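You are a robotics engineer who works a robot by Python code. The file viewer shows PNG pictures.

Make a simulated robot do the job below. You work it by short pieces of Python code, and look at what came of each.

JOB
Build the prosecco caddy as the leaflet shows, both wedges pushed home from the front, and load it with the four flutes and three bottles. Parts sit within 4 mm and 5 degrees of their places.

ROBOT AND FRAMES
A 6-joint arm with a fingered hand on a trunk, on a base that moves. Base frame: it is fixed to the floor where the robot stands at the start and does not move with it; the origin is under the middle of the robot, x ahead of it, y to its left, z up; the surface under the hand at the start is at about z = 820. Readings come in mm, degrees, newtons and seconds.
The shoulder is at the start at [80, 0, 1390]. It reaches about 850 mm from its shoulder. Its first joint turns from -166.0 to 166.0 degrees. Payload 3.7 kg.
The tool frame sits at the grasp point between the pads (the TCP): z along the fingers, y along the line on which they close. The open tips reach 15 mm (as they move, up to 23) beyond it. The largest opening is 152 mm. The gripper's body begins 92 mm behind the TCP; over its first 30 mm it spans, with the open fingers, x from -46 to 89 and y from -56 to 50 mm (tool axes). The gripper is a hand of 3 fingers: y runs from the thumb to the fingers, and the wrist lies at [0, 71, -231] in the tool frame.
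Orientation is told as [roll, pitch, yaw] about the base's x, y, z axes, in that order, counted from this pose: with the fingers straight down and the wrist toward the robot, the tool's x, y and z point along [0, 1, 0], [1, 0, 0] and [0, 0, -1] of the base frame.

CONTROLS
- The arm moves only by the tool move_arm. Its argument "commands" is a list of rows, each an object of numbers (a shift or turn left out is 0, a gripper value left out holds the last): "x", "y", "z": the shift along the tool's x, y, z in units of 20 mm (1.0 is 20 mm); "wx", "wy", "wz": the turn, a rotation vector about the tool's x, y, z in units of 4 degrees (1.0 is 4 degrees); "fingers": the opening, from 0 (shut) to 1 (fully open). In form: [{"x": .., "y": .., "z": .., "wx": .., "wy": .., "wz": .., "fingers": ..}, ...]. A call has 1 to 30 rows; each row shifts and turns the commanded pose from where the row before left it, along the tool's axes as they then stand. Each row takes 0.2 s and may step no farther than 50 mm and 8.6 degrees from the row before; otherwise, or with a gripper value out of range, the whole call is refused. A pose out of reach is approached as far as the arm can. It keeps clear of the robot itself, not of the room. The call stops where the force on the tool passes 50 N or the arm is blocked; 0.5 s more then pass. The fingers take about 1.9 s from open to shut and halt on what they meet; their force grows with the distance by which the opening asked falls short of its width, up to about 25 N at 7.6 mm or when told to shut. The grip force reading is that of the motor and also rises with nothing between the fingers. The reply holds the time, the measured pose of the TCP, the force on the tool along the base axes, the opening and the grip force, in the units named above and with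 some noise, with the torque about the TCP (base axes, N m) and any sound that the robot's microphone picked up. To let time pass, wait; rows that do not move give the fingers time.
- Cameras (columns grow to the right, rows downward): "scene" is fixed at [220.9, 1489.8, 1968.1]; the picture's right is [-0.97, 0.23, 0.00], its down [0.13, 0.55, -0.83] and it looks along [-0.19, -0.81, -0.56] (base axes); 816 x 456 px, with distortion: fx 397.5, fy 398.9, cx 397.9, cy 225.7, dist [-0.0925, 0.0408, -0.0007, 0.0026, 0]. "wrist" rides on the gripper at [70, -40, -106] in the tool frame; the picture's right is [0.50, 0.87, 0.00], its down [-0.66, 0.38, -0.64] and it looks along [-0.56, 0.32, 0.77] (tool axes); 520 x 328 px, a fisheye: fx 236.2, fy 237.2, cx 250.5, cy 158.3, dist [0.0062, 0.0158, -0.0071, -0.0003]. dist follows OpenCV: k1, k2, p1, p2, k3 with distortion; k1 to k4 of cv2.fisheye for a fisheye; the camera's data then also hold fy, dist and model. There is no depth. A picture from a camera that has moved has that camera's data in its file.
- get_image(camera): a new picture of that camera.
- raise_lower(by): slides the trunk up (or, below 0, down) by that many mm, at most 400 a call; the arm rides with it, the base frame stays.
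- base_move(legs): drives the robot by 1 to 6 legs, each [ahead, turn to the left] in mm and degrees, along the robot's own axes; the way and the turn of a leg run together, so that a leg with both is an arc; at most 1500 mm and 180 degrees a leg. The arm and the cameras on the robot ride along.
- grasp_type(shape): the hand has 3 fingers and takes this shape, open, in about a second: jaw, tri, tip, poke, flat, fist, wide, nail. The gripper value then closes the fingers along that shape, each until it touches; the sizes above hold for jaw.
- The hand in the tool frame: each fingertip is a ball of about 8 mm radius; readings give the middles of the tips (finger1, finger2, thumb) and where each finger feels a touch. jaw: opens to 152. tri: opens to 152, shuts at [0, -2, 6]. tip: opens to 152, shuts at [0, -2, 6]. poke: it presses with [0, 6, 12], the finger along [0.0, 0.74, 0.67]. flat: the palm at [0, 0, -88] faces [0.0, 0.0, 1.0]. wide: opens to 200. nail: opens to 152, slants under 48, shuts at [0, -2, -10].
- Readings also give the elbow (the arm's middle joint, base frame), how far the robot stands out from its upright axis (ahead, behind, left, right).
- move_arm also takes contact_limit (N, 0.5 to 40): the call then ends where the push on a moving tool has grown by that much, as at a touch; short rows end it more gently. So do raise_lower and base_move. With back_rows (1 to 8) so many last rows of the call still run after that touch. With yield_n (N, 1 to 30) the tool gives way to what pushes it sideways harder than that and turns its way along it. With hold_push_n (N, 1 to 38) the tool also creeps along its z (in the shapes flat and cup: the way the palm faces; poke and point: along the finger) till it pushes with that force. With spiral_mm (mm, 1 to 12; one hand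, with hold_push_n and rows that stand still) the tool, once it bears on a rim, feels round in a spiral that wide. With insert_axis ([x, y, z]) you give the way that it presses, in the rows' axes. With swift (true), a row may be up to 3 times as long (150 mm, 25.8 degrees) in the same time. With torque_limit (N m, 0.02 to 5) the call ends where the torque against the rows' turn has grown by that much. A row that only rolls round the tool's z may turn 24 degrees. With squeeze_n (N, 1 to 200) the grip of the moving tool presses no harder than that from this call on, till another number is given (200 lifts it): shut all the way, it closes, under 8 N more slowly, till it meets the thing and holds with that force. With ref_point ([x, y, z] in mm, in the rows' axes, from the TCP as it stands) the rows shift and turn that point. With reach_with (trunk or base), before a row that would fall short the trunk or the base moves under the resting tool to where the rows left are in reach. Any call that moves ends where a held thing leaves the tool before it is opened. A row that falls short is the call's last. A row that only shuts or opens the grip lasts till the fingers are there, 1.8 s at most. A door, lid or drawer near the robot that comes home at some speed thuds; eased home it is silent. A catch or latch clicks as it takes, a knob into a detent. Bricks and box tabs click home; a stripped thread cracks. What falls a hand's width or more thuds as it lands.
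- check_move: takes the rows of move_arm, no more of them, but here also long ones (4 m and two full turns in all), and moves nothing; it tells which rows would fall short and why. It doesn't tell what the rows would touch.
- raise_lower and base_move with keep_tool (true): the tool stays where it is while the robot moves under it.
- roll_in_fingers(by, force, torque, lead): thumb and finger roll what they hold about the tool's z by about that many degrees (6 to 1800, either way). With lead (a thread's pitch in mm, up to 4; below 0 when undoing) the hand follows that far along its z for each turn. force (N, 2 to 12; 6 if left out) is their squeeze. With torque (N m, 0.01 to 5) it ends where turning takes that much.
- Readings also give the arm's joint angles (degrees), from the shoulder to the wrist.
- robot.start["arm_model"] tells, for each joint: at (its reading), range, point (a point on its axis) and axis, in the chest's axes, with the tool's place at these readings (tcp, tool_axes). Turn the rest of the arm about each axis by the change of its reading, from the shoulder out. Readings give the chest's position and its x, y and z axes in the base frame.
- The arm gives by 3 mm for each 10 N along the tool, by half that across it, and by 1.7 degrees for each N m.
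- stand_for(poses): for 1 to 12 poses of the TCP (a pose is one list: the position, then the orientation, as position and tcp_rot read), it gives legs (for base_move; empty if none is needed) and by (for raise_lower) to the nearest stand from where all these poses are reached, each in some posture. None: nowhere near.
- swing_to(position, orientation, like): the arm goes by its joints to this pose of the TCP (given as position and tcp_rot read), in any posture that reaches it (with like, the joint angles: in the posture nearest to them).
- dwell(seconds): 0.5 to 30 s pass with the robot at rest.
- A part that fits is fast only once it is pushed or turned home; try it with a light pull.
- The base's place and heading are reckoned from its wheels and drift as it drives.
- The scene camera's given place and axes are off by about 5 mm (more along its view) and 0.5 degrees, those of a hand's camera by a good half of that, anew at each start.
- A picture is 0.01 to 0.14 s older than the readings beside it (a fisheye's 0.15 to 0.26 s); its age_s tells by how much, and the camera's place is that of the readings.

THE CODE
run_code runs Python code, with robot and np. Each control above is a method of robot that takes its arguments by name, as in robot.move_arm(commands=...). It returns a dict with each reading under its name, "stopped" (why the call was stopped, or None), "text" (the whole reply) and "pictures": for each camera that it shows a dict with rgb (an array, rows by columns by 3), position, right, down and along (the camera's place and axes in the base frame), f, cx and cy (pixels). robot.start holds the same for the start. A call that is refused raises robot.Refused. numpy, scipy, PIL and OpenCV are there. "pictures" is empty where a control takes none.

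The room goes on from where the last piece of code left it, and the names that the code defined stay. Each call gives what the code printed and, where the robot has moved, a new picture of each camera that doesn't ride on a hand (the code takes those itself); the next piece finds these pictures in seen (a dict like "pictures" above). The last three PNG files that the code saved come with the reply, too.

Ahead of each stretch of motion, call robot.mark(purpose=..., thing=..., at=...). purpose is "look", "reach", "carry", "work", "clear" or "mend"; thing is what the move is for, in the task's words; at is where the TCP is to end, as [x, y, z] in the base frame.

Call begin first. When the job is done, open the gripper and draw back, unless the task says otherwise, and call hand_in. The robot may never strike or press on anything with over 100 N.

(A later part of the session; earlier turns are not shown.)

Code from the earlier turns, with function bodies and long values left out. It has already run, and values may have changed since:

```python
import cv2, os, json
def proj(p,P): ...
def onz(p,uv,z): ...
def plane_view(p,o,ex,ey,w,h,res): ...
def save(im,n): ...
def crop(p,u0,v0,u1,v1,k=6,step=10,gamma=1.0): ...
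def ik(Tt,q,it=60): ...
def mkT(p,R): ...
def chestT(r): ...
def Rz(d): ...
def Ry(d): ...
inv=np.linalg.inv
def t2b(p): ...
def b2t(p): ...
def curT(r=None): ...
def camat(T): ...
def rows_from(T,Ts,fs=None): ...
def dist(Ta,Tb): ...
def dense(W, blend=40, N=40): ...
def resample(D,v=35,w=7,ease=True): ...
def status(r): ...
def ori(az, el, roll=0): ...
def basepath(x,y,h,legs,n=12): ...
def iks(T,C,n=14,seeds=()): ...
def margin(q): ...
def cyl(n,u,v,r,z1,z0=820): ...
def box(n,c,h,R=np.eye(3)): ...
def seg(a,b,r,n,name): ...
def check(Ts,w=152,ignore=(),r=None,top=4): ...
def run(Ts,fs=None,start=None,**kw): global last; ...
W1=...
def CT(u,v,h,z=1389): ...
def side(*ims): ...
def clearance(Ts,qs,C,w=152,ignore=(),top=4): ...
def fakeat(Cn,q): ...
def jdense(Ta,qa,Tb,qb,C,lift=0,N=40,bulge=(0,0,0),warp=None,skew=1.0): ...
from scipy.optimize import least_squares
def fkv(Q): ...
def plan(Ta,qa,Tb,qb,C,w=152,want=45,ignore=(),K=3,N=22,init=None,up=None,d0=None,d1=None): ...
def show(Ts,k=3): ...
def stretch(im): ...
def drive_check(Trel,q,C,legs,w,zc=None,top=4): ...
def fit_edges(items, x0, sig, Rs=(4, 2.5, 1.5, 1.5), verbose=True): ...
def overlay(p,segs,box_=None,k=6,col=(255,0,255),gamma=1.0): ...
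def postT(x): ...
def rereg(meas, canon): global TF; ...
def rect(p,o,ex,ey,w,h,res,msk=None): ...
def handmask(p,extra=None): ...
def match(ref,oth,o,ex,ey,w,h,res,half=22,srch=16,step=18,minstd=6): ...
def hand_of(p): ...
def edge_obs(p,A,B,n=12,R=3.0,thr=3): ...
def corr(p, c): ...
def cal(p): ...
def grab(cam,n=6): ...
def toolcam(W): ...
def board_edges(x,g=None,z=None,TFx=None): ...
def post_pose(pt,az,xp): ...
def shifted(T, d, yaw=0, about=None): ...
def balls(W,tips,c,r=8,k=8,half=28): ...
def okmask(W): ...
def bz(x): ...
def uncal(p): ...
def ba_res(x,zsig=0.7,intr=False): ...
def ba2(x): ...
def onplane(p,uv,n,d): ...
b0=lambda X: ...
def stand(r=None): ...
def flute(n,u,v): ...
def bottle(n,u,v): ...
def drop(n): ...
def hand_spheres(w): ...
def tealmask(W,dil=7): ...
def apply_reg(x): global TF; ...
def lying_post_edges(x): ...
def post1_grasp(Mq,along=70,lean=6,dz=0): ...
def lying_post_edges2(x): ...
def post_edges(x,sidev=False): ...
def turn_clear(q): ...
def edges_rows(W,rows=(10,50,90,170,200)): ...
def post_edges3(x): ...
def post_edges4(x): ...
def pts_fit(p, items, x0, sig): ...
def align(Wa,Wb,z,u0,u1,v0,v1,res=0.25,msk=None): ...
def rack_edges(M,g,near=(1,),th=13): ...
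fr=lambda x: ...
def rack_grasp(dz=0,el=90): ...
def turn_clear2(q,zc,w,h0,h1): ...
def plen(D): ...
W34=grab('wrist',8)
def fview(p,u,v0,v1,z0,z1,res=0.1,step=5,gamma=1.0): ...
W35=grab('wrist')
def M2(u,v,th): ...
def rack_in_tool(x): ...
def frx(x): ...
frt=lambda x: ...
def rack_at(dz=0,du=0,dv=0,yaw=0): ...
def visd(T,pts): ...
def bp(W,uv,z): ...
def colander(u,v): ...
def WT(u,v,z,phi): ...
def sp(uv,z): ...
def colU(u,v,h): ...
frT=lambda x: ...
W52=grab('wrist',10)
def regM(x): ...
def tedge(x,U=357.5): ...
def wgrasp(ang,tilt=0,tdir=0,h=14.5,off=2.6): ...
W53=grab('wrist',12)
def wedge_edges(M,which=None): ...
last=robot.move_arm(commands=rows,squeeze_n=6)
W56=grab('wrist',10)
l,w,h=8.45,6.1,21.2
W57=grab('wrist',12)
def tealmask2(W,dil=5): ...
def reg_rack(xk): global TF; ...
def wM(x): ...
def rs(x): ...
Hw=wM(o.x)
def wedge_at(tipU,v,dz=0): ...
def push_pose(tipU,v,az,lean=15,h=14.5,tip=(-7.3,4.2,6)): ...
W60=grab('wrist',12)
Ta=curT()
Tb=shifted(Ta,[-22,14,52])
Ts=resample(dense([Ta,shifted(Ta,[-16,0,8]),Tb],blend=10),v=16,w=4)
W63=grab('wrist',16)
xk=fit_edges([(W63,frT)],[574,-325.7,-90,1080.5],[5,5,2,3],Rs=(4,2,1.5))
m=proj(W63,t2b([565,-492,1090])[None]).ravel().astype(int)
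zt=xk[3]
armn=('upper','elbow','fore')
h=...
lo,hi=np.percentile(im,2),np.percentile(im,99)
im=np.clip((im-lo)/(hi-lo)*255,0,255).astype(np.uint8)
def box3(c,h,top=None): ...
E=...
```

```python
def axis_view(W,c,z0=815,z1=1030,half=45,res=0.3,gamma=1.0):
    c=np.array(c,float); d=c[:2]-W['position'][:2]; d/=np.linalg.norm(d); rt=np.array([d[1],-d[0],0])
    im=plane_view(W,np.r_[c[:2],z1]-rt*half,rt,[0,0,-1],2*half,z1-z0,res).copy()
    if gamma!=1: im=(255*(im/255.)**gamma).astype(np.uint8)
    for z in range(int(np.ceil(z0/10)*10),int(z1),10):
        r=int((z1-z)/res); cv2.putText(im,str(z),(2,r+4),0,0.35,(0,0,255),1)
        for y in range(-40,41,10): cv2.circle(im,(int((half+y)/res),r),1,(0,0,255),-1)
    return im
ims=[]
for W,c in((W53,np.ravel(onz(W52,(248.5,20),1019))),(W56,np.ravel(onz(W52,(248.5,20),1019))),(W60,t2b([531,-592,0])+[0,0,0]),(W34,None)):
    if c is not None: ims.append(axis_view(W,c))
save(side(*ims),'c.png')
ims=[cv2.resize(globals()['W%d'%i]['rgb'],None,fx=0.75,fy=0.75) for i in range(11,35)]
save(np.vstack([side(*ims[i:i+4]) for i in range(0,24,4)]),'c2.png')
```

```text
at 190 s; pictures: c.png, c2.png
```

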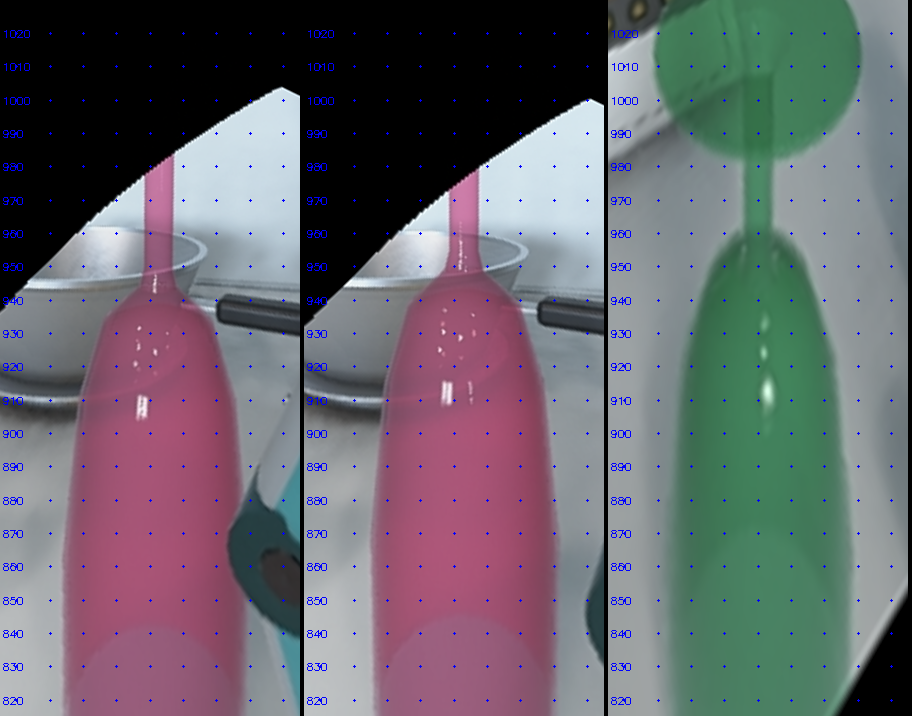

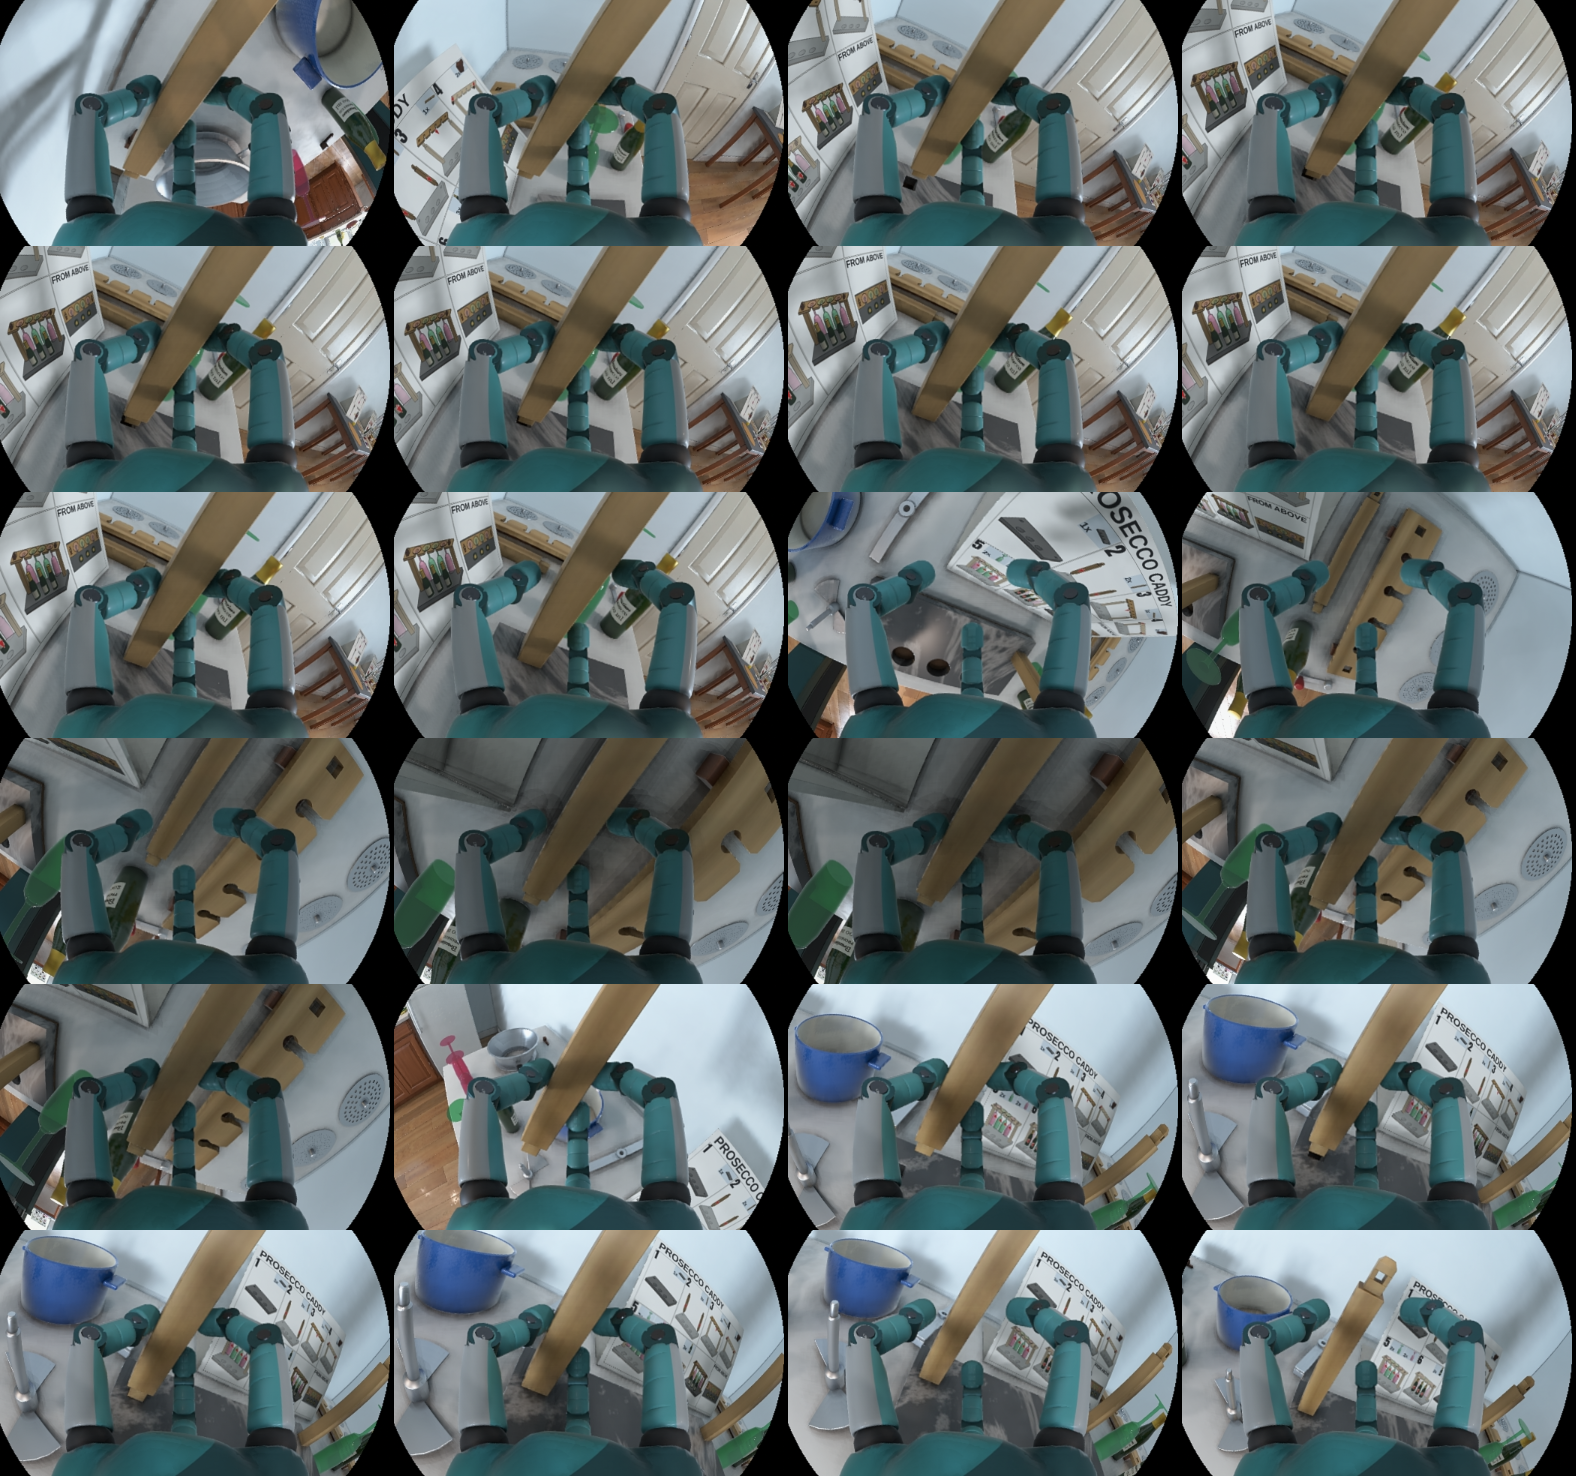

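```python
drop('fluteGR'); flute('fluteGR',531,-592.5)
q=np.array(last['joint angles']); C=chestT(last); Trel=inv(C)@curT()
legs=[[0,85.0],[205,0],[145,-55]]
C1=drive_check(Trel,q,C,legs,40,top=6)
s=stand(); bp_=np.array(basepath(s[0],s[1],s[2],legs)); print('leg distance',np.hypot(bp_[:,0]-418,bp_[:,1]-550).min().round(0))
T1=C1@Trel; print(b2t(T1[:3,3]).round(0),proj(camat(T1),np.array([t2b([868,452,835]),t2b([700,408,925])])))
```

```text
drive end [309. 236.  29.] [('colU', (31, '', 84)), ('postRten', (37, 'thumb', 8)), ('wedgeR', (41, 'thumb', 8)), ('rack', (51, 'finger', 8)), ('postR', (69, 'thumb', 8)), ('column', (82, 'upper', 8))]
leg distance 332.0
[ 769.   46. 1151.] [[350.18334623 134.65696386]
 [413.63811474 120.71576744]]
at 190 s; pictures: none, as the robot has not moved
```

```python
robot.mark(purpose='reach',thing='far wedge',at=t2b([868,452,841]).round(0).tolist())
last=robot.base_move(legs=legs); status(last); print(stand())
W64=grab('wrist',12); W64['_ok']=tealmask2(W64)
circ=lambda u,v,r,z,n=24:[(t2b([u+r*np.cos(t),v+r*np.sin(t),z]),t2b([u+r*np.cos(t+.02),v+r*np.sin(t+.02),z]),1) for t in np.linspace(0,2*np.pi,n,endpoint=False)]
save(overlay(W64,circ(700,408,112,925)+circ(733,28,88,945)+[(t2b([947,0,821]),t2b([947,590,821]))]+[(t2b([400,590,821]),t2b([947,590,821]))]+wedge_edges(WT(868,452,821,-90)),box_=(0,0,520,328),k=3),'o.png')
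```

```text
stopped None | t 198.0 | tab [ 763.3   53.6 1150.9] rpy [-14.2, -5.1, 81.9] F(tab) [-0.5 -0.5  0.4] w 39.4 g 0.0 q [59.4, 27.7, 0.0, 114.6, -19.1, -108.3, -136.7]
[ 300.6  240.9   29.5 1479.7]
at 198 s; pictures: scene, o.png
```

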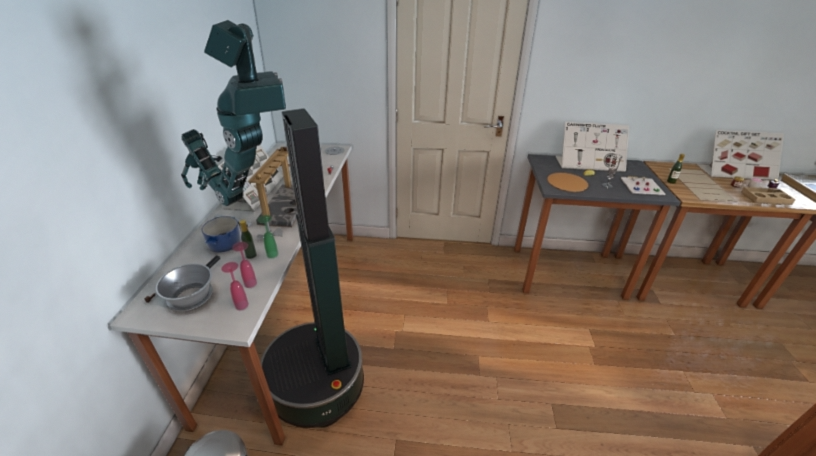

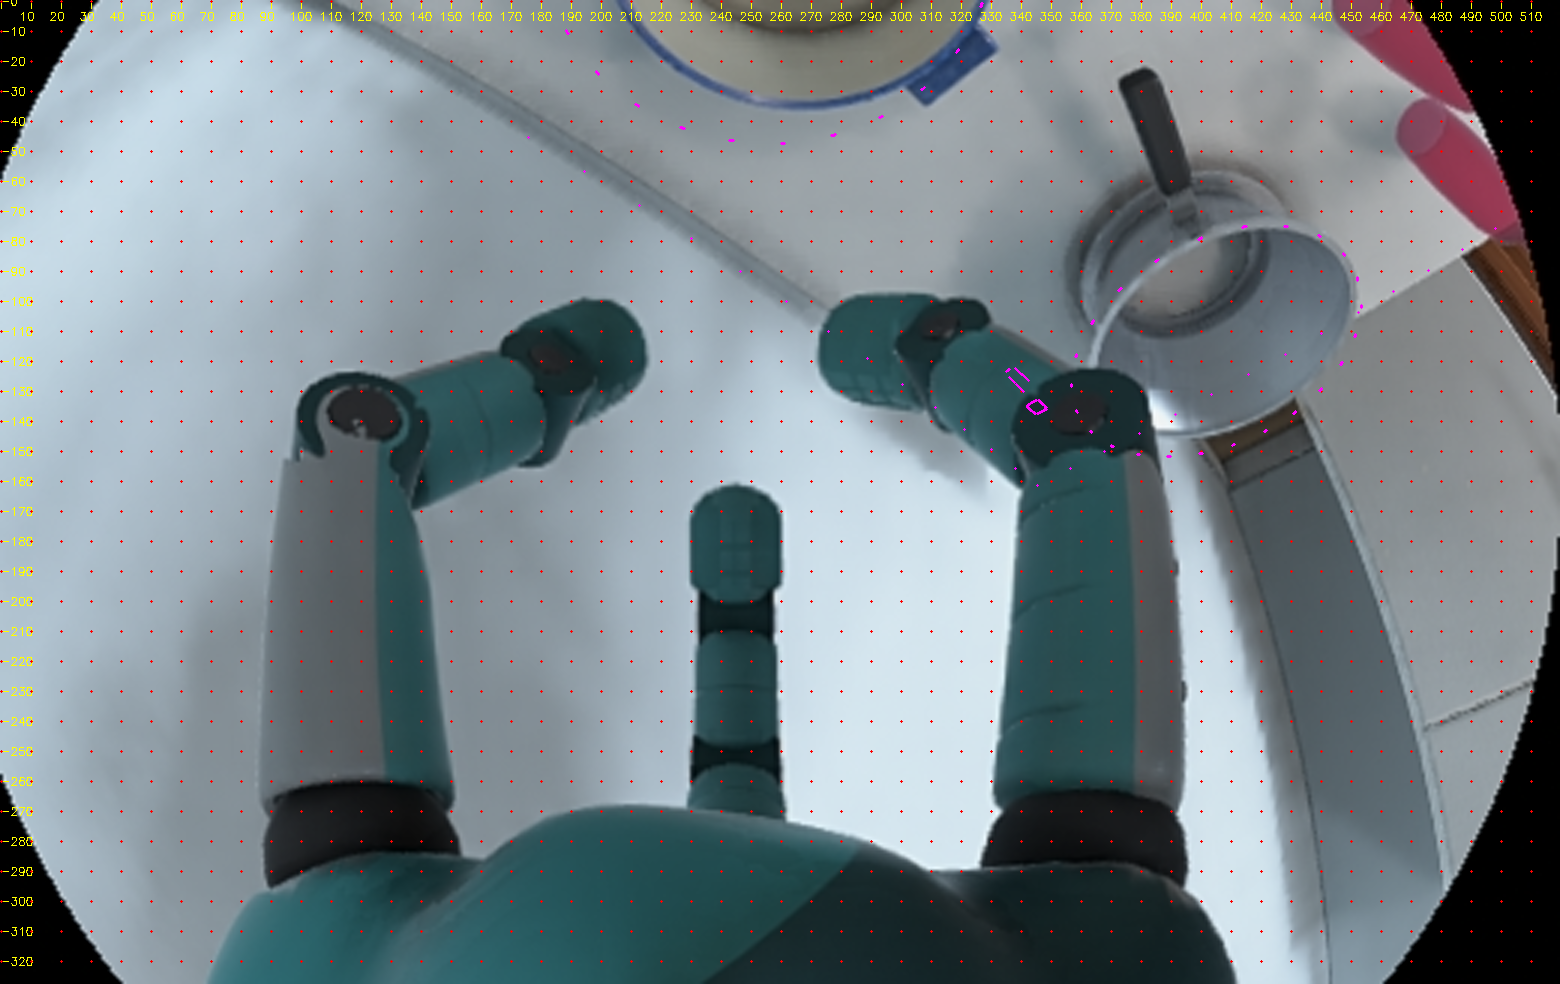

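```python
save(side(crop(W64,150,5,240,85,k=9,step=10),crop(W64,345,50,460,155,k=7,step=10)),'c.png')
def circE(x,n=40): return [(t2b([x[0]+x[2]*np.cos(t-.02),x[1]+x[2]*np.sin(t-.02),x[3]]),t2b([x[0]+x[2]*np.cos(t+.02),x[1]+x[2]*np.sin(t+.02),x[3]]),1) for t in np.linspace(0,2*np.pi,n,endpoint=False)]
rim=[(364.3,115),(367,105),(374,94.5),(386,84),(400,77),(418,73.5),(435,76),(447,84),(452.3,97),(450,111),(443,123),(431,133.5),(416,141),(400,145),(388,145.3)]
for z in(915,925,935):
    pts=np.array([bp(W64,a,z)[:2] for a in rim]); o=least_squares(lambda x:np.hypot(*(pts-x[:2]).T)-x[2],[700,400,100]); print(z,o.x.round(1),o.fun.std().round(2))
foot=[(360.5,93),(363,81),(370,71),(382,62.5),(400,56.5),(415,58.5),(425,65),(429,73),(363,105)]
pts=np.array([bp(W64,a,824)[:2] for a in foot]); o=least_squares(lambda x:np.hypot(*(pts-x[:2]).T)-x[2],[700,400,100]); print('foot',o.x.round(1),o.fun.std().round(2))
print('left edge',[bp(W64,a,821).tolist() for a in[(455,104.5),(496,78.5),(328,166)]])
```

```text
915 [691.2 412.5 107. ] 2.53
925 [690.7 399.3 103.6] 2.44
935 [690.2 386.1 100.3] 2.37
foot [691.5 423.1  91.7] 0.93
left edge [[560.4, 601.8, 821.0], [407.4, 597.5, 821.0], [1002.9, 571.1, 821.0]]
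at 198 s; pictures: c.png
```

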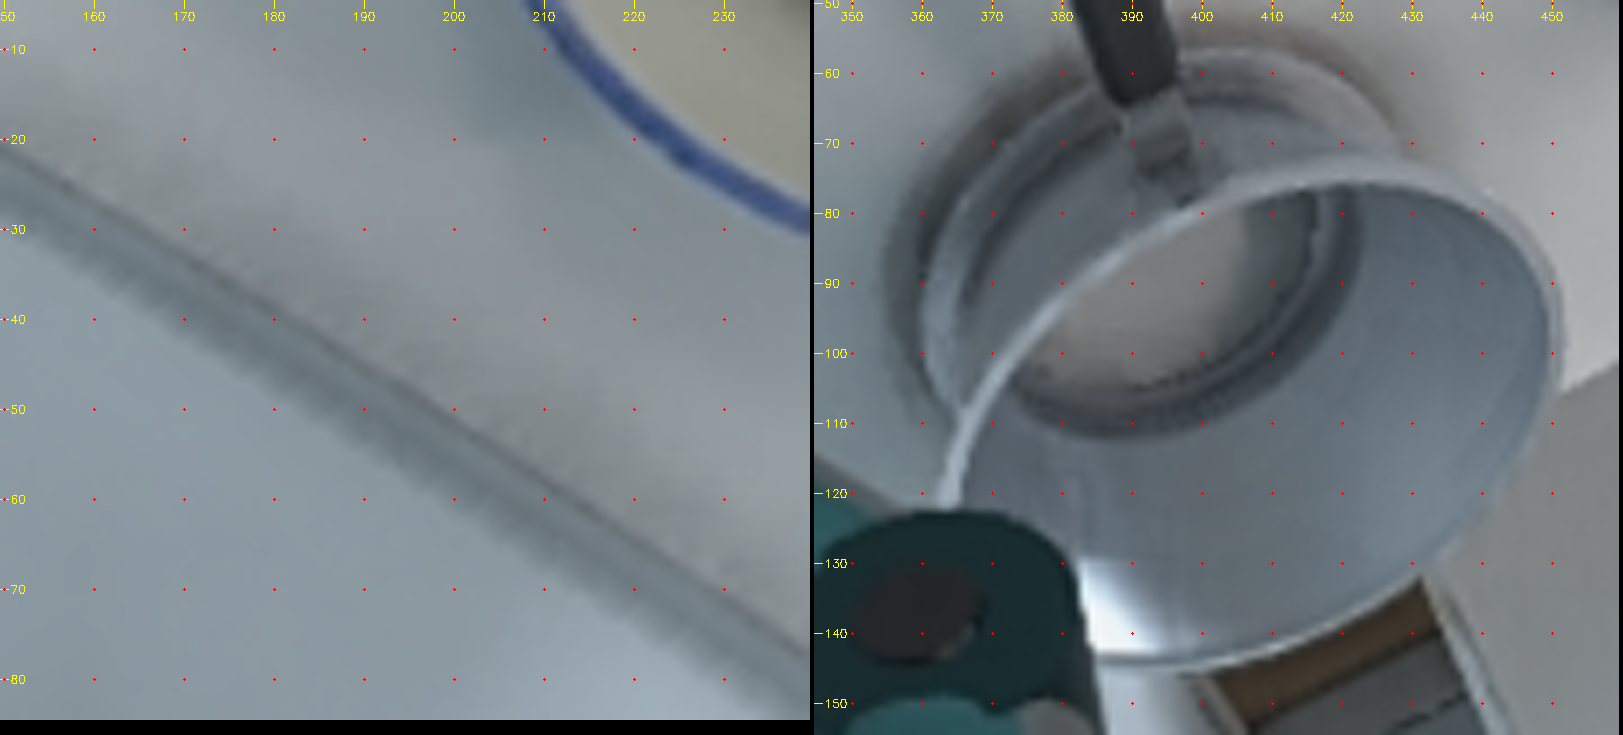

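```python
print('back edge',[bp(W64,a,821).tolist() for a in[(150,20.5),(200,50.7),(240,77.5),(268,97.5)]])
def colander(u,v):
    cyl('colander',u,v,110,908,898); cyl('colander2',u,v,102,898,875); cyl('colander3',u,v,90,875,850); cyl('colander4',u,v,92,850)
colander(691.5,423)
print('handle',bp(W64,(379,24),905),'pot',bp(W64,(265,36),945), 'P2 rim',bp(W64,(474,41),821),'P1 rim',bp(W64,(452,2),821))
s=stand()
for ang,tl in ((300,((0,0),(6,180),(8,150),(10,180),(8,210))),(0,((0,0),(10,200)))):
  for tilt,tdir in tl:
    T=WT(862,460,821,-90)@wgrasp(ang,tilt,tdir); best=[]
    for z in(1260,1300,1340,1380,1420):
        C=CT(s[0],s[1],s[2],z)
        for q in iks(T,C,0,seeds=[[-20,50,0,50,-40,-60,-130]]):
            c_=clearance([T],[q],C,34,ignore=('table',),top=8)
            ca=min([b[0] for a,b in c_ if b[1] in armn]+[60]); ch=[(a,b[0],b[1]) for a,b in c_ if b[1] not in armn]
            best.append((round(min(ca,margin(q)*2)),z,ca,q.round(0).astype(int).tolist(),[x for x in ch if x[0] in('wall','colander')]))
    print(ang,tilt,tdir,sorted(best,key=lambda a:-a[0])[:1])
    Ti=WT(535,-161.4,1080,0)@wgrasp(ang,tilt,tdir); o_=[]
    for u,v in((130,-90),(100,-60),(130,-30),(130,-350)):
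        ss=iks(Ti,CT(u,v,0,1479),0,seeds=[[0,20,0,100,40,-90,120]])
        if ss: o_.append((u,v,round(margin(ss[0])),ss[0][5:].round(0).tolist()))
    print('     ins',o_)
```

```text
back edge [[927.2, -70.1, 821.0], [927.9, 47.5, 821.0], [929.7, 150.5, 821.0], [931.2, 232.9, 821.0]]
handle [650.  199.9 905. ] pot [777.8  84.2 945. ] P2 rim [457.  428.4 821. ] P1 rim [480.6 305.2 821. ]
300 0 0 [(42, 1340, 60, [2, 43, 0, 46, -40, -87, -91], [('colander', 5, 'fingerbase'), ('wall', 32, 'palm')])]
     ins [(130, -90, 5, [-110.0, 148.0]), (100, -60, 6, [-109.0, 145.0]), (130, -30, 2, [-113.0, 141.0])]
300 6 180 [(41, 1300, 60, [0, 45, 0, 48, -45, -95, -94], [('colander', 7, 'fingerbase'), ('wall', 32, 'palm')])]
     ins [(130, -90, 10, [-105.0, 145.0]), (100, -60, 11, [-104.0, 142.0]), (130, -30, 7, [-108.0, 139.0])]
300 8 150 [(30, 1260, 59, [0, 49, 0, 48, -45, -100, -100], [('colander', 9, 'fingerbase'), ('wall', 23, 'palm')])]
     ins [(130, -90, 10, [-104.0, 144.0]), (100, -60, 12, [-103.0, 141.0]), (130, -30, 8, [-107.0, 137.0])]
300 10 180 [(32, 1300, 60, [-2, 48, 0, 41, -49, -94, -92], [('colander', 9, 'fingerbase'), ('wall', 32, 'palm')])]
     ins [(130, -90, 10, [-101.0, 143.0]), (100, -60, 14, [-101.0, 140.0]), (130, -30, 10, [-105.0, 136.0])]
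300 8 210 [(41, 1300, 51, [-2, 42, 0, 54, -48, -95, -93], [('colander', 4, 'fingerbase'), ('wall', 42, 'palm')])]
     ins [(130, -90, 11, [-104.0, 146.0]), (100, -60, 12, [-103.0, 143.0]), (130, -30, 7, [-108.0, 139.0])]
0 0 0 [(49, 1420, 60, [6, 30, 0, 52, -20, -47, -147], [('wall', 18, 'thumbbase'), ('colander', 21, 'fingerbase')])]
     ins [(130, -350, 1, [-114.0, 135.0])]
0 10 200 [(46, 1380, 46, [1, 29, 0, 60, -31, -57, -146], [('colander', 16, 'fingerbase'), ('wall', 21, 'thumbbase')])]
     ins [(130, -350, 7, [-108.0, 129.0])]
at 198 s; pictures: none, as the robot has not moved
```

```python
print('skirting',[bp(W64,a,0).tolist() for a in[(438,148),(470,238),(480,285)]])
box('wall',[986,-400,1200],[50,1500,1200]); box('colhandle',[660,258,895],[16,62,14],Rz(-10))
print(Hw.round(2))
def wgrasp2(k,tilt,tdir,h=14.5):
    # the grasp the first wedge settled into, turned by k*120 degrees about the tool's axis
    ang=169+120*k; R=Rz(tdir)@Ry(tilt)@Rz(-tdir)@ori(ang,90); c=Rz(120*k)@(Hw@[0,0,14.5,1])[:3]; c[2]=6
    return mkT(np.array([0,0,h])-R@c,R)
C=chestT(last); s=stand()
for tilt,tdir in((0,0),(6,150),(6,180),(8,120)):
    g=wgrasp2(1,tilt,tdir); T=WT(860,460,821,-90)@g
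    for z in(1290,1320):
        Cn=CT(s[0],s[1],s[2],z); q,e=ik(inv(Cn)@T,[0,45,0,48,-45,-95,-94]); print(tilt,tdir,z,q.round(0),round(e),clearance([T],[q],Cn,34,ignore=('table',),top=5))
    Ti=WT(535,-161.4,1080,0)@g; print('   ins',[(u,v,[(round(margin(q)),q[5:].round(0).tolist()) for q in iks(Ti,CT(u,v,0,1479),0,seeds=[[0,20,0,100,40,-90,120]])]) for u,v in((130,-90),(130,-30),(160,-20))])
```

```text
skirting [[634.1, 2343.8, 0.0], [477.3, 9920.6, 0.0], [1197.8, -23477.7, 0.0]]
[[-0.98  0.19  0.05  2.49]
 [ 0.2   0.98  0.07 -5.58]
 [-0.04  0.08 -1.   19.48]
 [ 0.    0.    0.    1.  ]]
0 0 1290 [   2.   45.    0.   53.  -40. -101.  -89.] 0 [('colander', (7, 'fingerbase', 0)), ('colander2', (12, 'fingerbase', 0)), ('wall', (24, 'fingerbase', 0)), ('colander3', (25, 'fingerbase', 0)), ('colander4', (36, 'fingermid', 0))]
0 0 1320 [  2.  45.   0.  45. -40. -96. -84.] 0 [('colander', (7, 'fingerbase', 0)), ('colander2', (12, 'fingerbase', 0)), ('wall', (24, 'fingerbase', 0)), ('colander3', (25, 'fingerbase', 0)), ('colander4', (36, 'fingermid', 0))]
   ins [(130, -90, [(8, [-107.0, 156.0])]), (130, -30, [(7, [-108.0, 149.0])]), (160, -20, [(4, [-111.0, 147.0])])]
6 150 1290 [  1.  52.   0.  38. -43. -99. -85.] 0 [('colander', (11, 'fingerbase', 0)), ('colander2', (16, 'fingerbase', 0)), ('wall', (17, 'palm', 0)), ('colander3', (30, 'fingerbase', 0)), ('colander4', (39, 'fingermid', 0))]
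6 150 1320 [  1.  56.   0.  21. -42. -91. -77.] 0 [('colander', (11, 'fingerbase', 0)), ('colander2', (16, 'fingerbase', 0)), ('wall', (17, 'palm', 0)), ('colander3', (30, 'fingerbase', 0)), ('colander4', (39, 'fingermid', 0))]
   ins [(130, -90, [(10, [-101.0, 154.0])]), (130, -30, [(12, [-103.0, 146.0])]), (160, -20, [(9, [-106.0, 144.0])])]
6 180 1290 [  -0.   48.    0.   44.  -45. -101.  -86.] 0 [('colander', (10, 'fingerbase', 0)), ('colander2', (14, 'fingerbase', 0)), ('wall', (24, 'fingerbase', 0)), ('colander3', (27, 'fingerbase', 0)), ('colander4', (37, 'fingermid', 0))]
6 180 1320 [ -0.  50.   0.  33. -44. -94. -79.] 0 [('colander', (10, 'fingerbase', 0)), ('colander2', (14, 'fingerbase', 0)), ('wall', (24, 'fingerbase', 0)), ('colander3', (27, 'fingerbase', 0)), ('colander4', (37, 'fingermid', 0))]
   ins [(130, -90, [(11, [-101.0, 154.0])]), (130, -30, [(12, [-103.0, 147.0])]), (160, -20, [(9, [-106.0, 145.0])])]
8 120 1290 [  2.  58.   0.  24. -40. -96. -84.] 0 [('wall', (7, 'palm', 0)), ('colander', (12, 'fingerbase', 0)), ('colander2', (19, 'fingerbase', 0)), ('colander3', (34, 'fingerbase', 0)), ('colander4', (42, 'fingermid', 0))]
8 120 1320 [  2.  66.   0.   2. -39. -83. -73.] 11 [('wall', (7, 'palm', 0)), ('colander', (12, 'fingerbase', 0)), ('colander2', (19, 'fingerbase', 0)), ('colander3', (34, 'fingerbase', 0)), ('colander4', (42, 'fingermid', 0))]
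   ins [(130, -90, [(10, [-102.0, 153.0])]), (130, -30, [(11, [-104.0, 145.0])]), (160, -20, [(9, [-106.0, 143.0])])]
at 198 s; pictures: none, as the robot has not moved
```

```python
gw=wgrasp2(1,6,170); G=WT(860,460,821,-90)@gw
Tp=shifted(G,[0,6,60+185]); qa=np.array(last['joint angles']); qb,e=ik(inv(C)@Tp,[0,45,0,48,-45,-100,-94]); print(qb.round(0),e)
D=plan(curT(),qa,Tp,qb,C,w=36,want=50)
Ts=resample(D,v=40,w=7.5); qs=check(Ts,w=36); show(Ts,2)
cm=robot.check_move(commands=rows_from(curT(),Ts))['text']; print(cm); assert 'every row is in reach' in cm
r=run(Ts,[36/152]*len(Ts))
W65=grab('wrist',12); W65['_ok']=tealmask2(W65)
save(overlay(W65,circ(691.5,423,110,907)+[(t2b([934,300,821]),t2b([934,600,821]))]+wedge_edges(WT(860,460,821,-90)),box_=(0,0,520,328),k=3),'o.png')
```

```text
[  -0.   50.    0.   52.  -47. -108.  -93.] 0.0013733947992500249
rows 13 ikerr 0.0 margin 6.0 maxdq 8.0 qend [  -0.   50.    0.   52.  -47. -108.  -93.] [('wall', (22, 'palm', 12)), ('column', (83, 'upper', 12)), ('fluteP1foot', (137, 'upper', 1)), ('bottleLneck', (140, 'upper', 0))]
[[769, 67, 1145], [792, 128, 1123], [813, 201, 1101], [823, 278, 1084], [831, 356, 1076], [849, 432, 1079], [864, 463, 1087]]
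every row is in reach
fingertips at the last pose, as now bent (base frame): [[934.0, 167.0, 1080.0], [983.0, 167.0, 1078.0], [958.0, 125.0, 1083.0]]
stopped None | t 201.2 | tab [ 863.6  461.8 1087.5] rpy [3.0, 5.2, 89.9] F(tab) [-0.   0.4  0.5] w 35.9 g 0.1 q [-0.3, 49.8, 0.0, 53.1, -46.8, -109.0, -93.6]
   joints allow a turn about the tool's z of [30.0, -80.0]
at 201 s; pictures: scene, o.png
```

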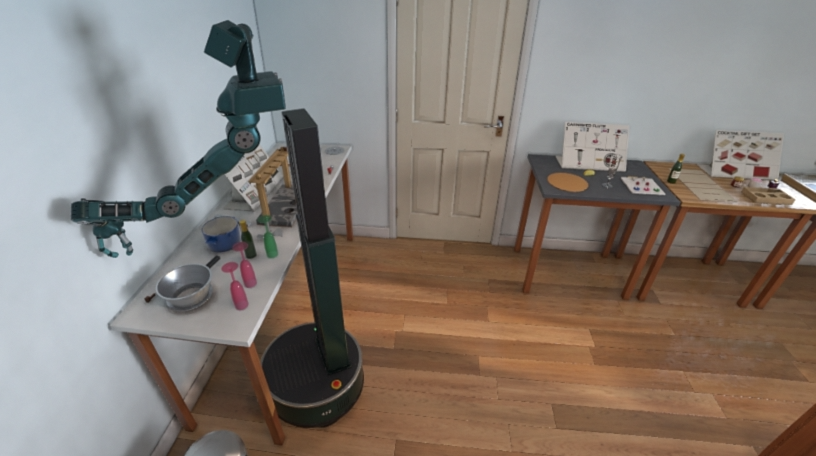

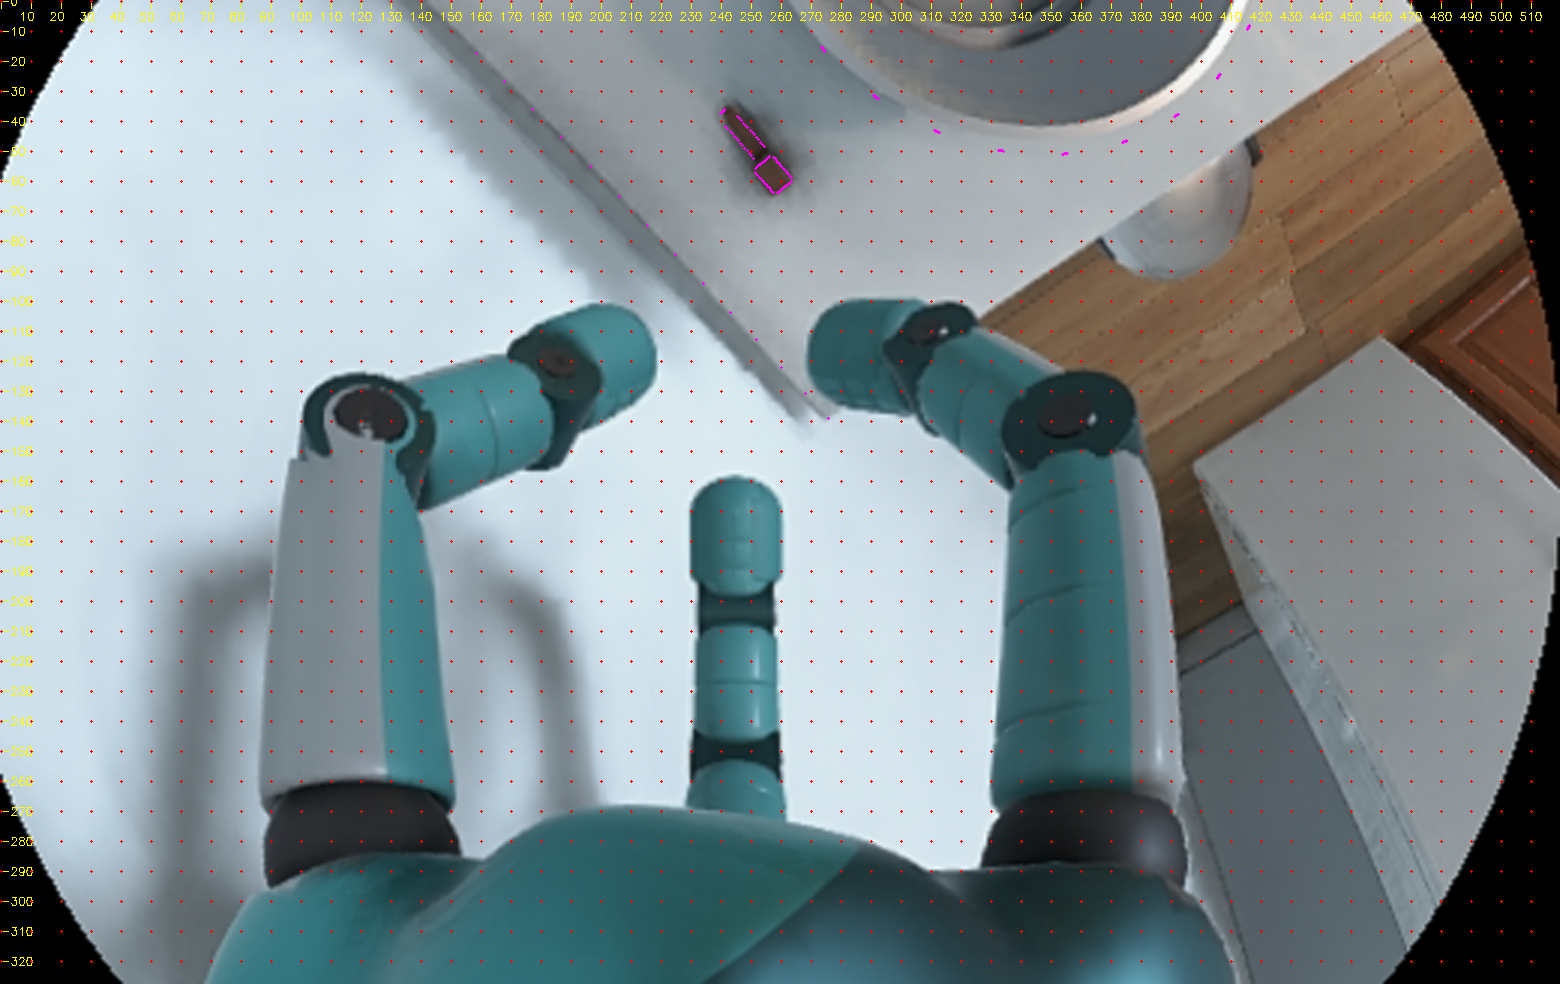

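```python
rim=[(272,10),(285,24),(305,37),(330,44),(355,45.5),(375,41),(393,31),(406,17),(414,3)]
for z in(895,907):
    pts=np.array([bp(W65,a,z)[:2] for a in rim]); o=least_squares(lambda x:np.hypot(*(pts-x[:2]).T)-x[2],[700,400,100]); print(z,o.x.round(1),o.fun.std().round(2))
last=robot.raise_lower(by=-185); status(last); print(stand())
W66=grab('wrist',12)
def wedge_top(M):
    f=lambda a,b,c:(M@[a,b,c,1])[:3]; l,w,h=8.45,6.1,21.2; E=[]
    for s in(-1,1): E+=[(f(-l+1.5,s*w,h),f(l-1.5,s*w,h),5),(f(s*l,-w+1.5,h),f(s*l,w-1.5,h),4),(f(16,s*3.7,7.5),f(34,s*3.7,5.5),8)]
    return E+[(f(41,-1.5,3),f(41,1.5,3),2)]
x=fit_edges([(W66,lambda x:wedge_top(WT(x[0],x[1],821,x[2])))],[860,460,-90],[3,3,3],Rs=(4,2.5,1.5))
m=proj(W66,t2b([860,445,830])[None]).ravel().astype(int)
save(overlay(W66,wedge_top(WT(x[0],x[1],821,x[2])),box_=(m[0]-45,max(0,m[1]-45),m[0]+45,m[1]+45),k=10,gamma=0.7),'o.png')
save(overlay(W66,circ(691.5,423,110,907),box_=(0,0,520,328),k=2),'o2.png')
```

```text
895 [686.  418.1 112.9] 0.55
907 [690.8 417.9 108.5] 0.51
stopped None | t 203.9 | tab [863.9 461.9 902.7] rpy [3.0, 5.1, 90.0] F(tab) [-0.1  0.8  0.4] w 35.9 g 0.1 q [-0.3, 49.8, 0.0, 52.6, -46.6, -108.6, -93.4]
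[ 302.   241.4   29.5 1297. ]
fit [859.21 458.17 -88.22] sd [0.18 0.19 0.55] rms px 0.74 n 22
at 204 s; pictures: scene, o.png, o2.png
```

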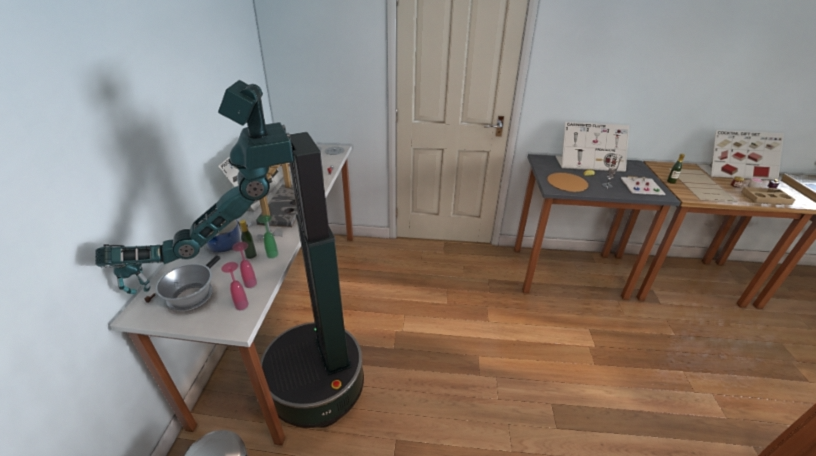

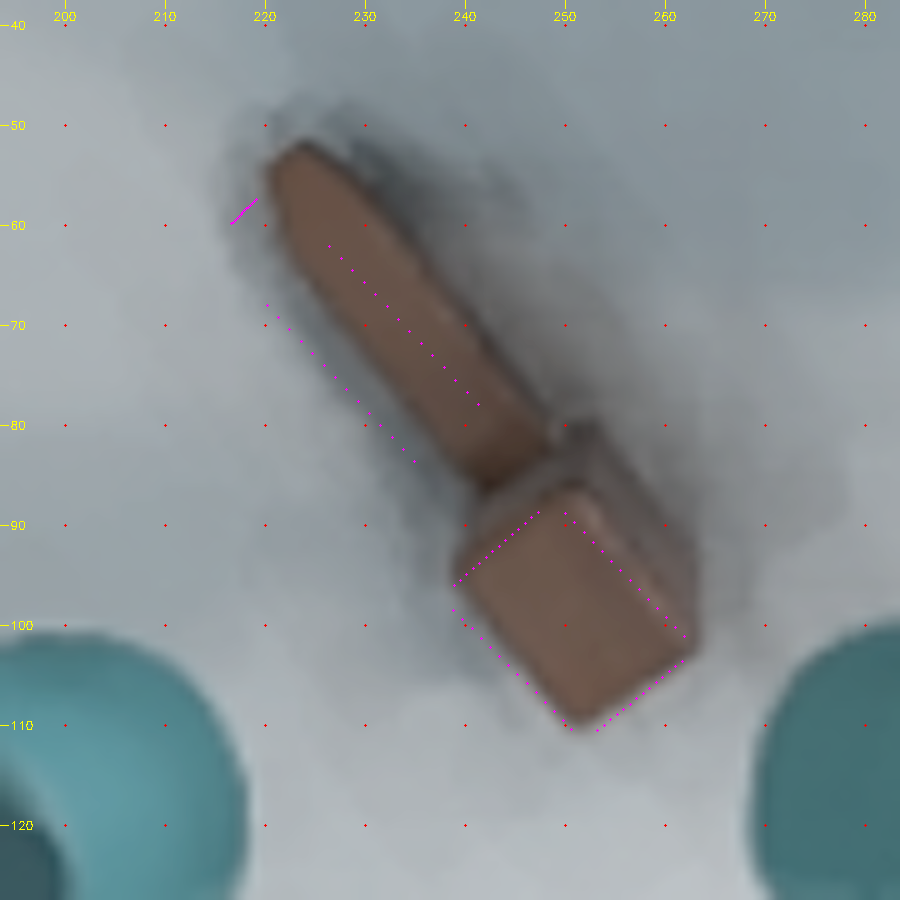

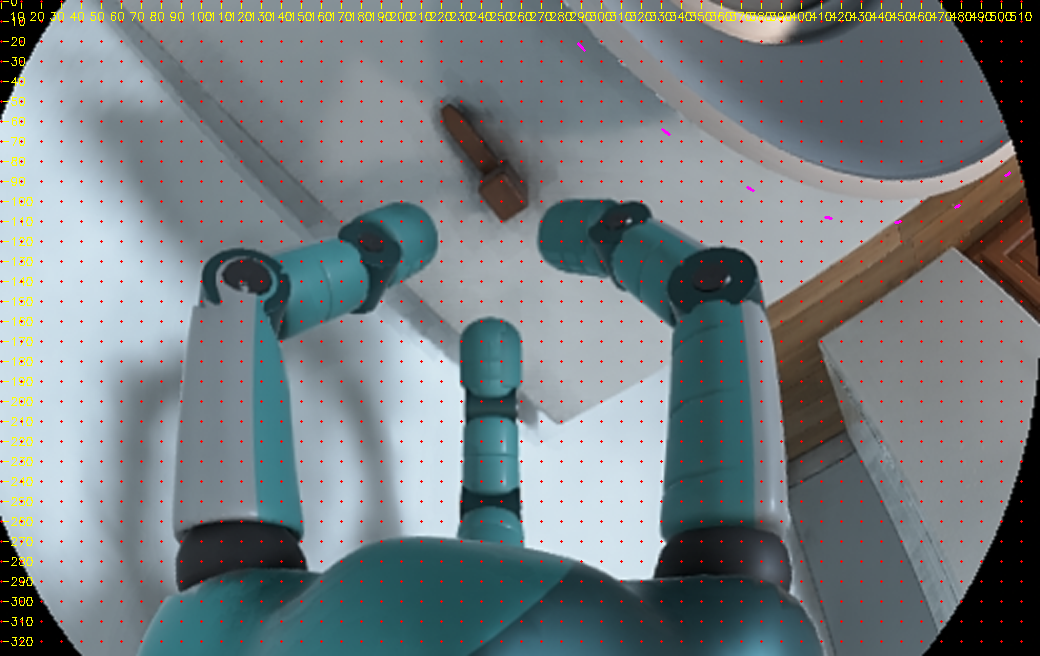

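```python
pp=[((l,w,h),(237.8,95)),((l,-w,h),(251,85)),((-l,-w,h),(264.4,102.2)),((-l,w,h),(251.5,111.3)),((l,-w,0),(253,79)),((41,0,4.6),(222,52.8))]
o=least_squares(lambda x:np.concatenate([proj(W66,(WT(x[0],x[1],821,x[2])@[*a,1])[None,:3]).ravel()-b for a,b in pp]),[860,460,-90]); print(o.x.round(2),o.fun.round(1))
xw=o.x.copy()
rim2=[(286,0),(310,27),(340,55),(375,79),(410,93),(450,99),(480,93),(505,78)]
def rs(x): 
    r_=[]
    for W,rr in((W65,rim),(W66,rim2)):
        pts=np.array([b2t(onz(W,a,x[3])).ravel()[:2] for a in rr]); r_+=list(np.hypot(*(pts-x[:2]).T)-x[2])
    return r_
o=least_squares(rs,[690,418,110,905]); print('rim',o.x.round(1),np.std(o.fun).round(2))
cu,cv_,cr,cz=o.x; cyl('colander',cu,cv_,cr,cz+1,cz-8); cyl('colander2',cu,cv_,cr-8,cz-8,875); cyl('colander3',cu,cv_,90,875,850); cyl('colander4',cu,cv_,92,850)
G=WT(xw[0],xw[1],821,xw[2])@gw
Ta=curT(); Ts=resample(dense([Ta,shifted(G,[4,2,22]),shifted(G,[0.5,0,8]),G],blend=6),v=16,w=3); check(Ts,36,ignore=('table',)); show(Ts,1)
print(robot.check_move(commands=rows_from(Ta,Ts))['text'])
```

```text
[858.09 457.89 -95.04] [ 1.  -0.8  0.2  0.8 -0.9 -0.  -0.2 -1.3 -0.7 -0.1  0.6  1.3]
rim [690.3 418.3 107.2 908.6] 1.14
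rows 6 ikerr 0.0 margin 7.0 maxdq 5.0 qend [   1.   51.    0.   37.  -44. -101.  -80.] [('colander', (14, 'fingerbase', 3)), ('wall', (18, 'fingerbase', 2)), ('colander2', (20, 'fingerbase', 4)), ('colander3', (31, 'fingerbase', 5))]
[[864, 461, 897], [865, 459, 886], [865, 457, 871], [864, 455, 856], [862, 454, 846], [862, 454, 842]]
every row is in reach
fingertips at the last pose, as now bent (base frame): [[932.0, 161.0, 835.0], [977.0, 157.0, 833.0], [951.0, 120.0, 837.0]]
at 204 s; pictures: scene
```

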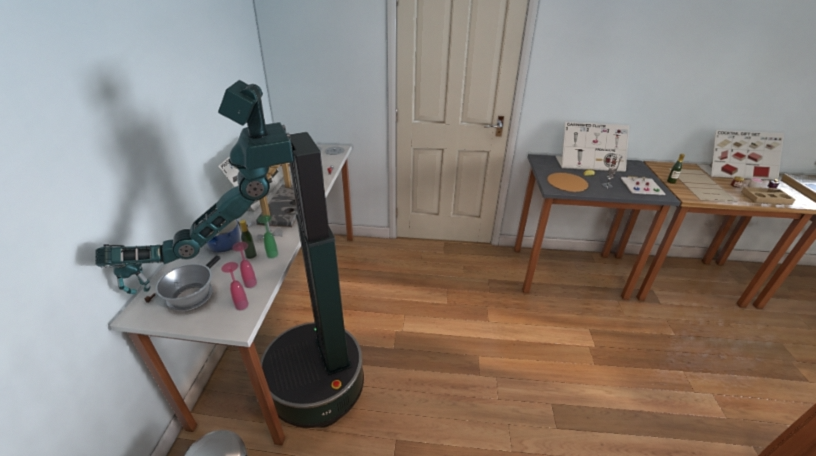

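```python
r=run(Ts,[34/152]*len(Ts)); print(r['fingertips'])
W67=grab('wrist',10)
save(overlay(W67,wedge_top(WT(xw[0],xw[1],821,xw[2])),box_=(180,65,300,195),k=8,gamma=0.7),'o.png')
```

```text
stopped None | t 205.5 | tab [861.8 452.6 841.1] rpy [2.8, 5.3, 85.2] F(tab) [-0.3 -0.6  0. ] w 34.3 g 0.0 q [0.6, 51.0, 0.0, 36.8, -43.6, -101.0, -79.7]
   joints allow a turn about the tool's z of [10.0, -80.0]
[[22.4, 12.6, 6.4], [-21.7, 12.7, 6.0], [0.3, -24.4, 6.0]]
at 206 s; pictures: scene, o.png
```

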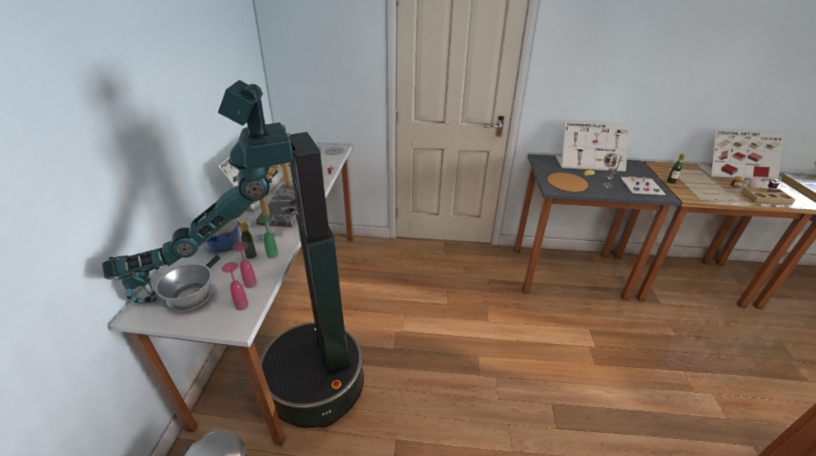

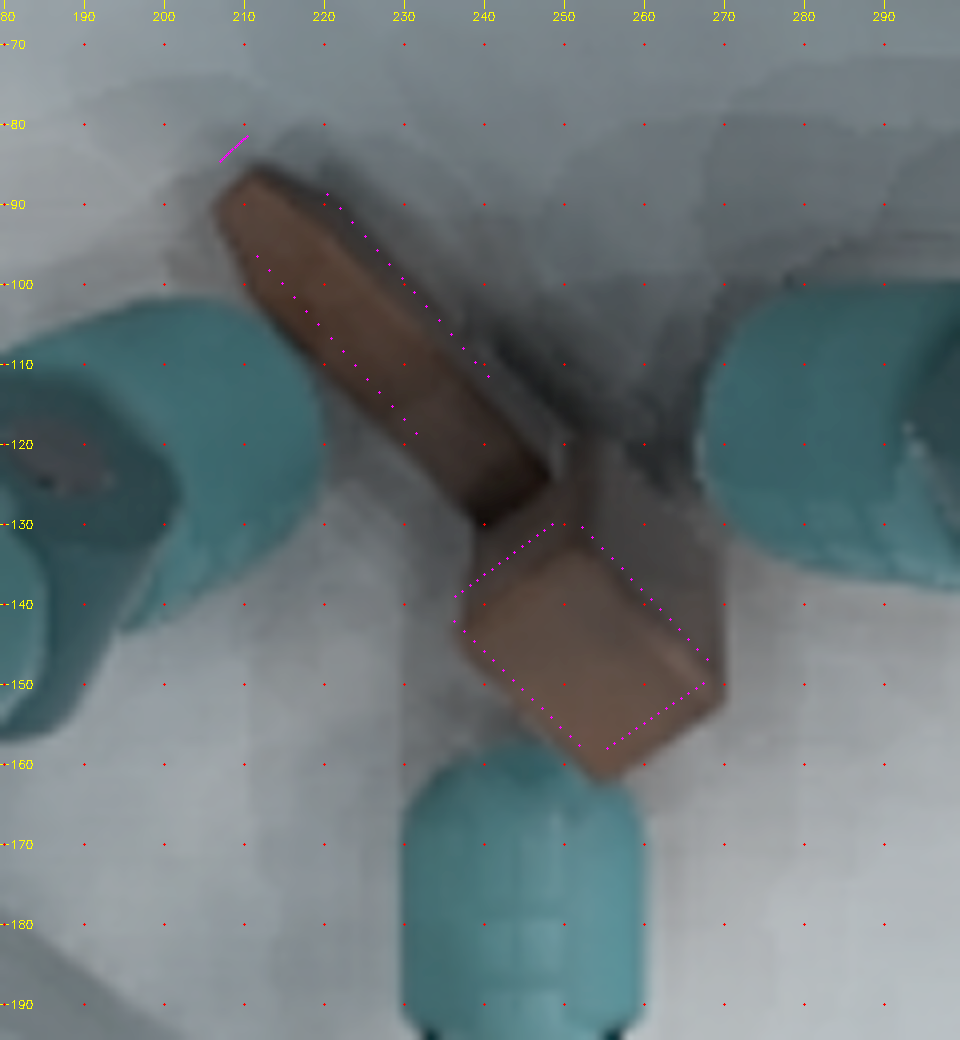

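```python
pp=[((l,w,h),(235.2,143.3)),((l,-w,h),(251.5,131.3)),((-l,-w,h),(271.3,151.2)),((-l,w,h),(255,163.5)),((41,0,4.6),(208.8,87.7))]
o=least_squares(lambda x:np.concatenate([proj(W67,(WT(x[0],x[1],821,x[2])@[*a,1])[None,:3]).ravel()-b for a,b in pp]),xw); print(o.x.round(2),o.fun.round(1))
G=WT(o.x[0],o.x[1],821,o.x[2])@gw; G=shifted(G,[0,-0.7,0]); print(b2t(G[:3,3]),dist(G,curT())); assert dist(G,curT())[0]<5
rows=rows_from(curT(),[G],[28/152])+[{'fingers':8/152},{},{},{},{}]
last=robot.move_arm(commands=rows,squeeze_n=6); status(last); print(last['fingertips'])
W68=grab('wrist',10); T68=curT()
save(crop(W68,180,65,300,195,k=8,step=5,gamma=0.7),'c.png')
```

```text
[859.57 460.24 -94.68] [ 0.7  0.2  0.2  0.5 -1.   0.  -0.3 -1.7  0.4  0.7]
[863.21371836 455.81093337 841.81530185] (np.float64(3.5878914473351022), np.float64(0.3203425668495418))
stopped None | t 207.5 | tab [862.4 456.4 841.2] rpy [2.9, 5.2, 85.8] F(tab) [ 0.8  0.4 -0.5] w 19.1 g 5.6 q [0.3, 51.7, 0.0, 35.5, -43.6, -100.4, -79.4]
   mean force [0.38, -0.11, -0.11]
   touch [[7.0, 7.2, 5.5], [-7.0, 8.6, 4.9], [-0.9, -9.4, 6.5]]
   joints allow a turn about the tool's z of [10.0, -80.0]
[[12.8, 8.2, 4.4], [-12.7, 7.9, 4.7], [-0.5, -13.9, 4.1]]
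at 208 s; pictures: scene, c.png
```

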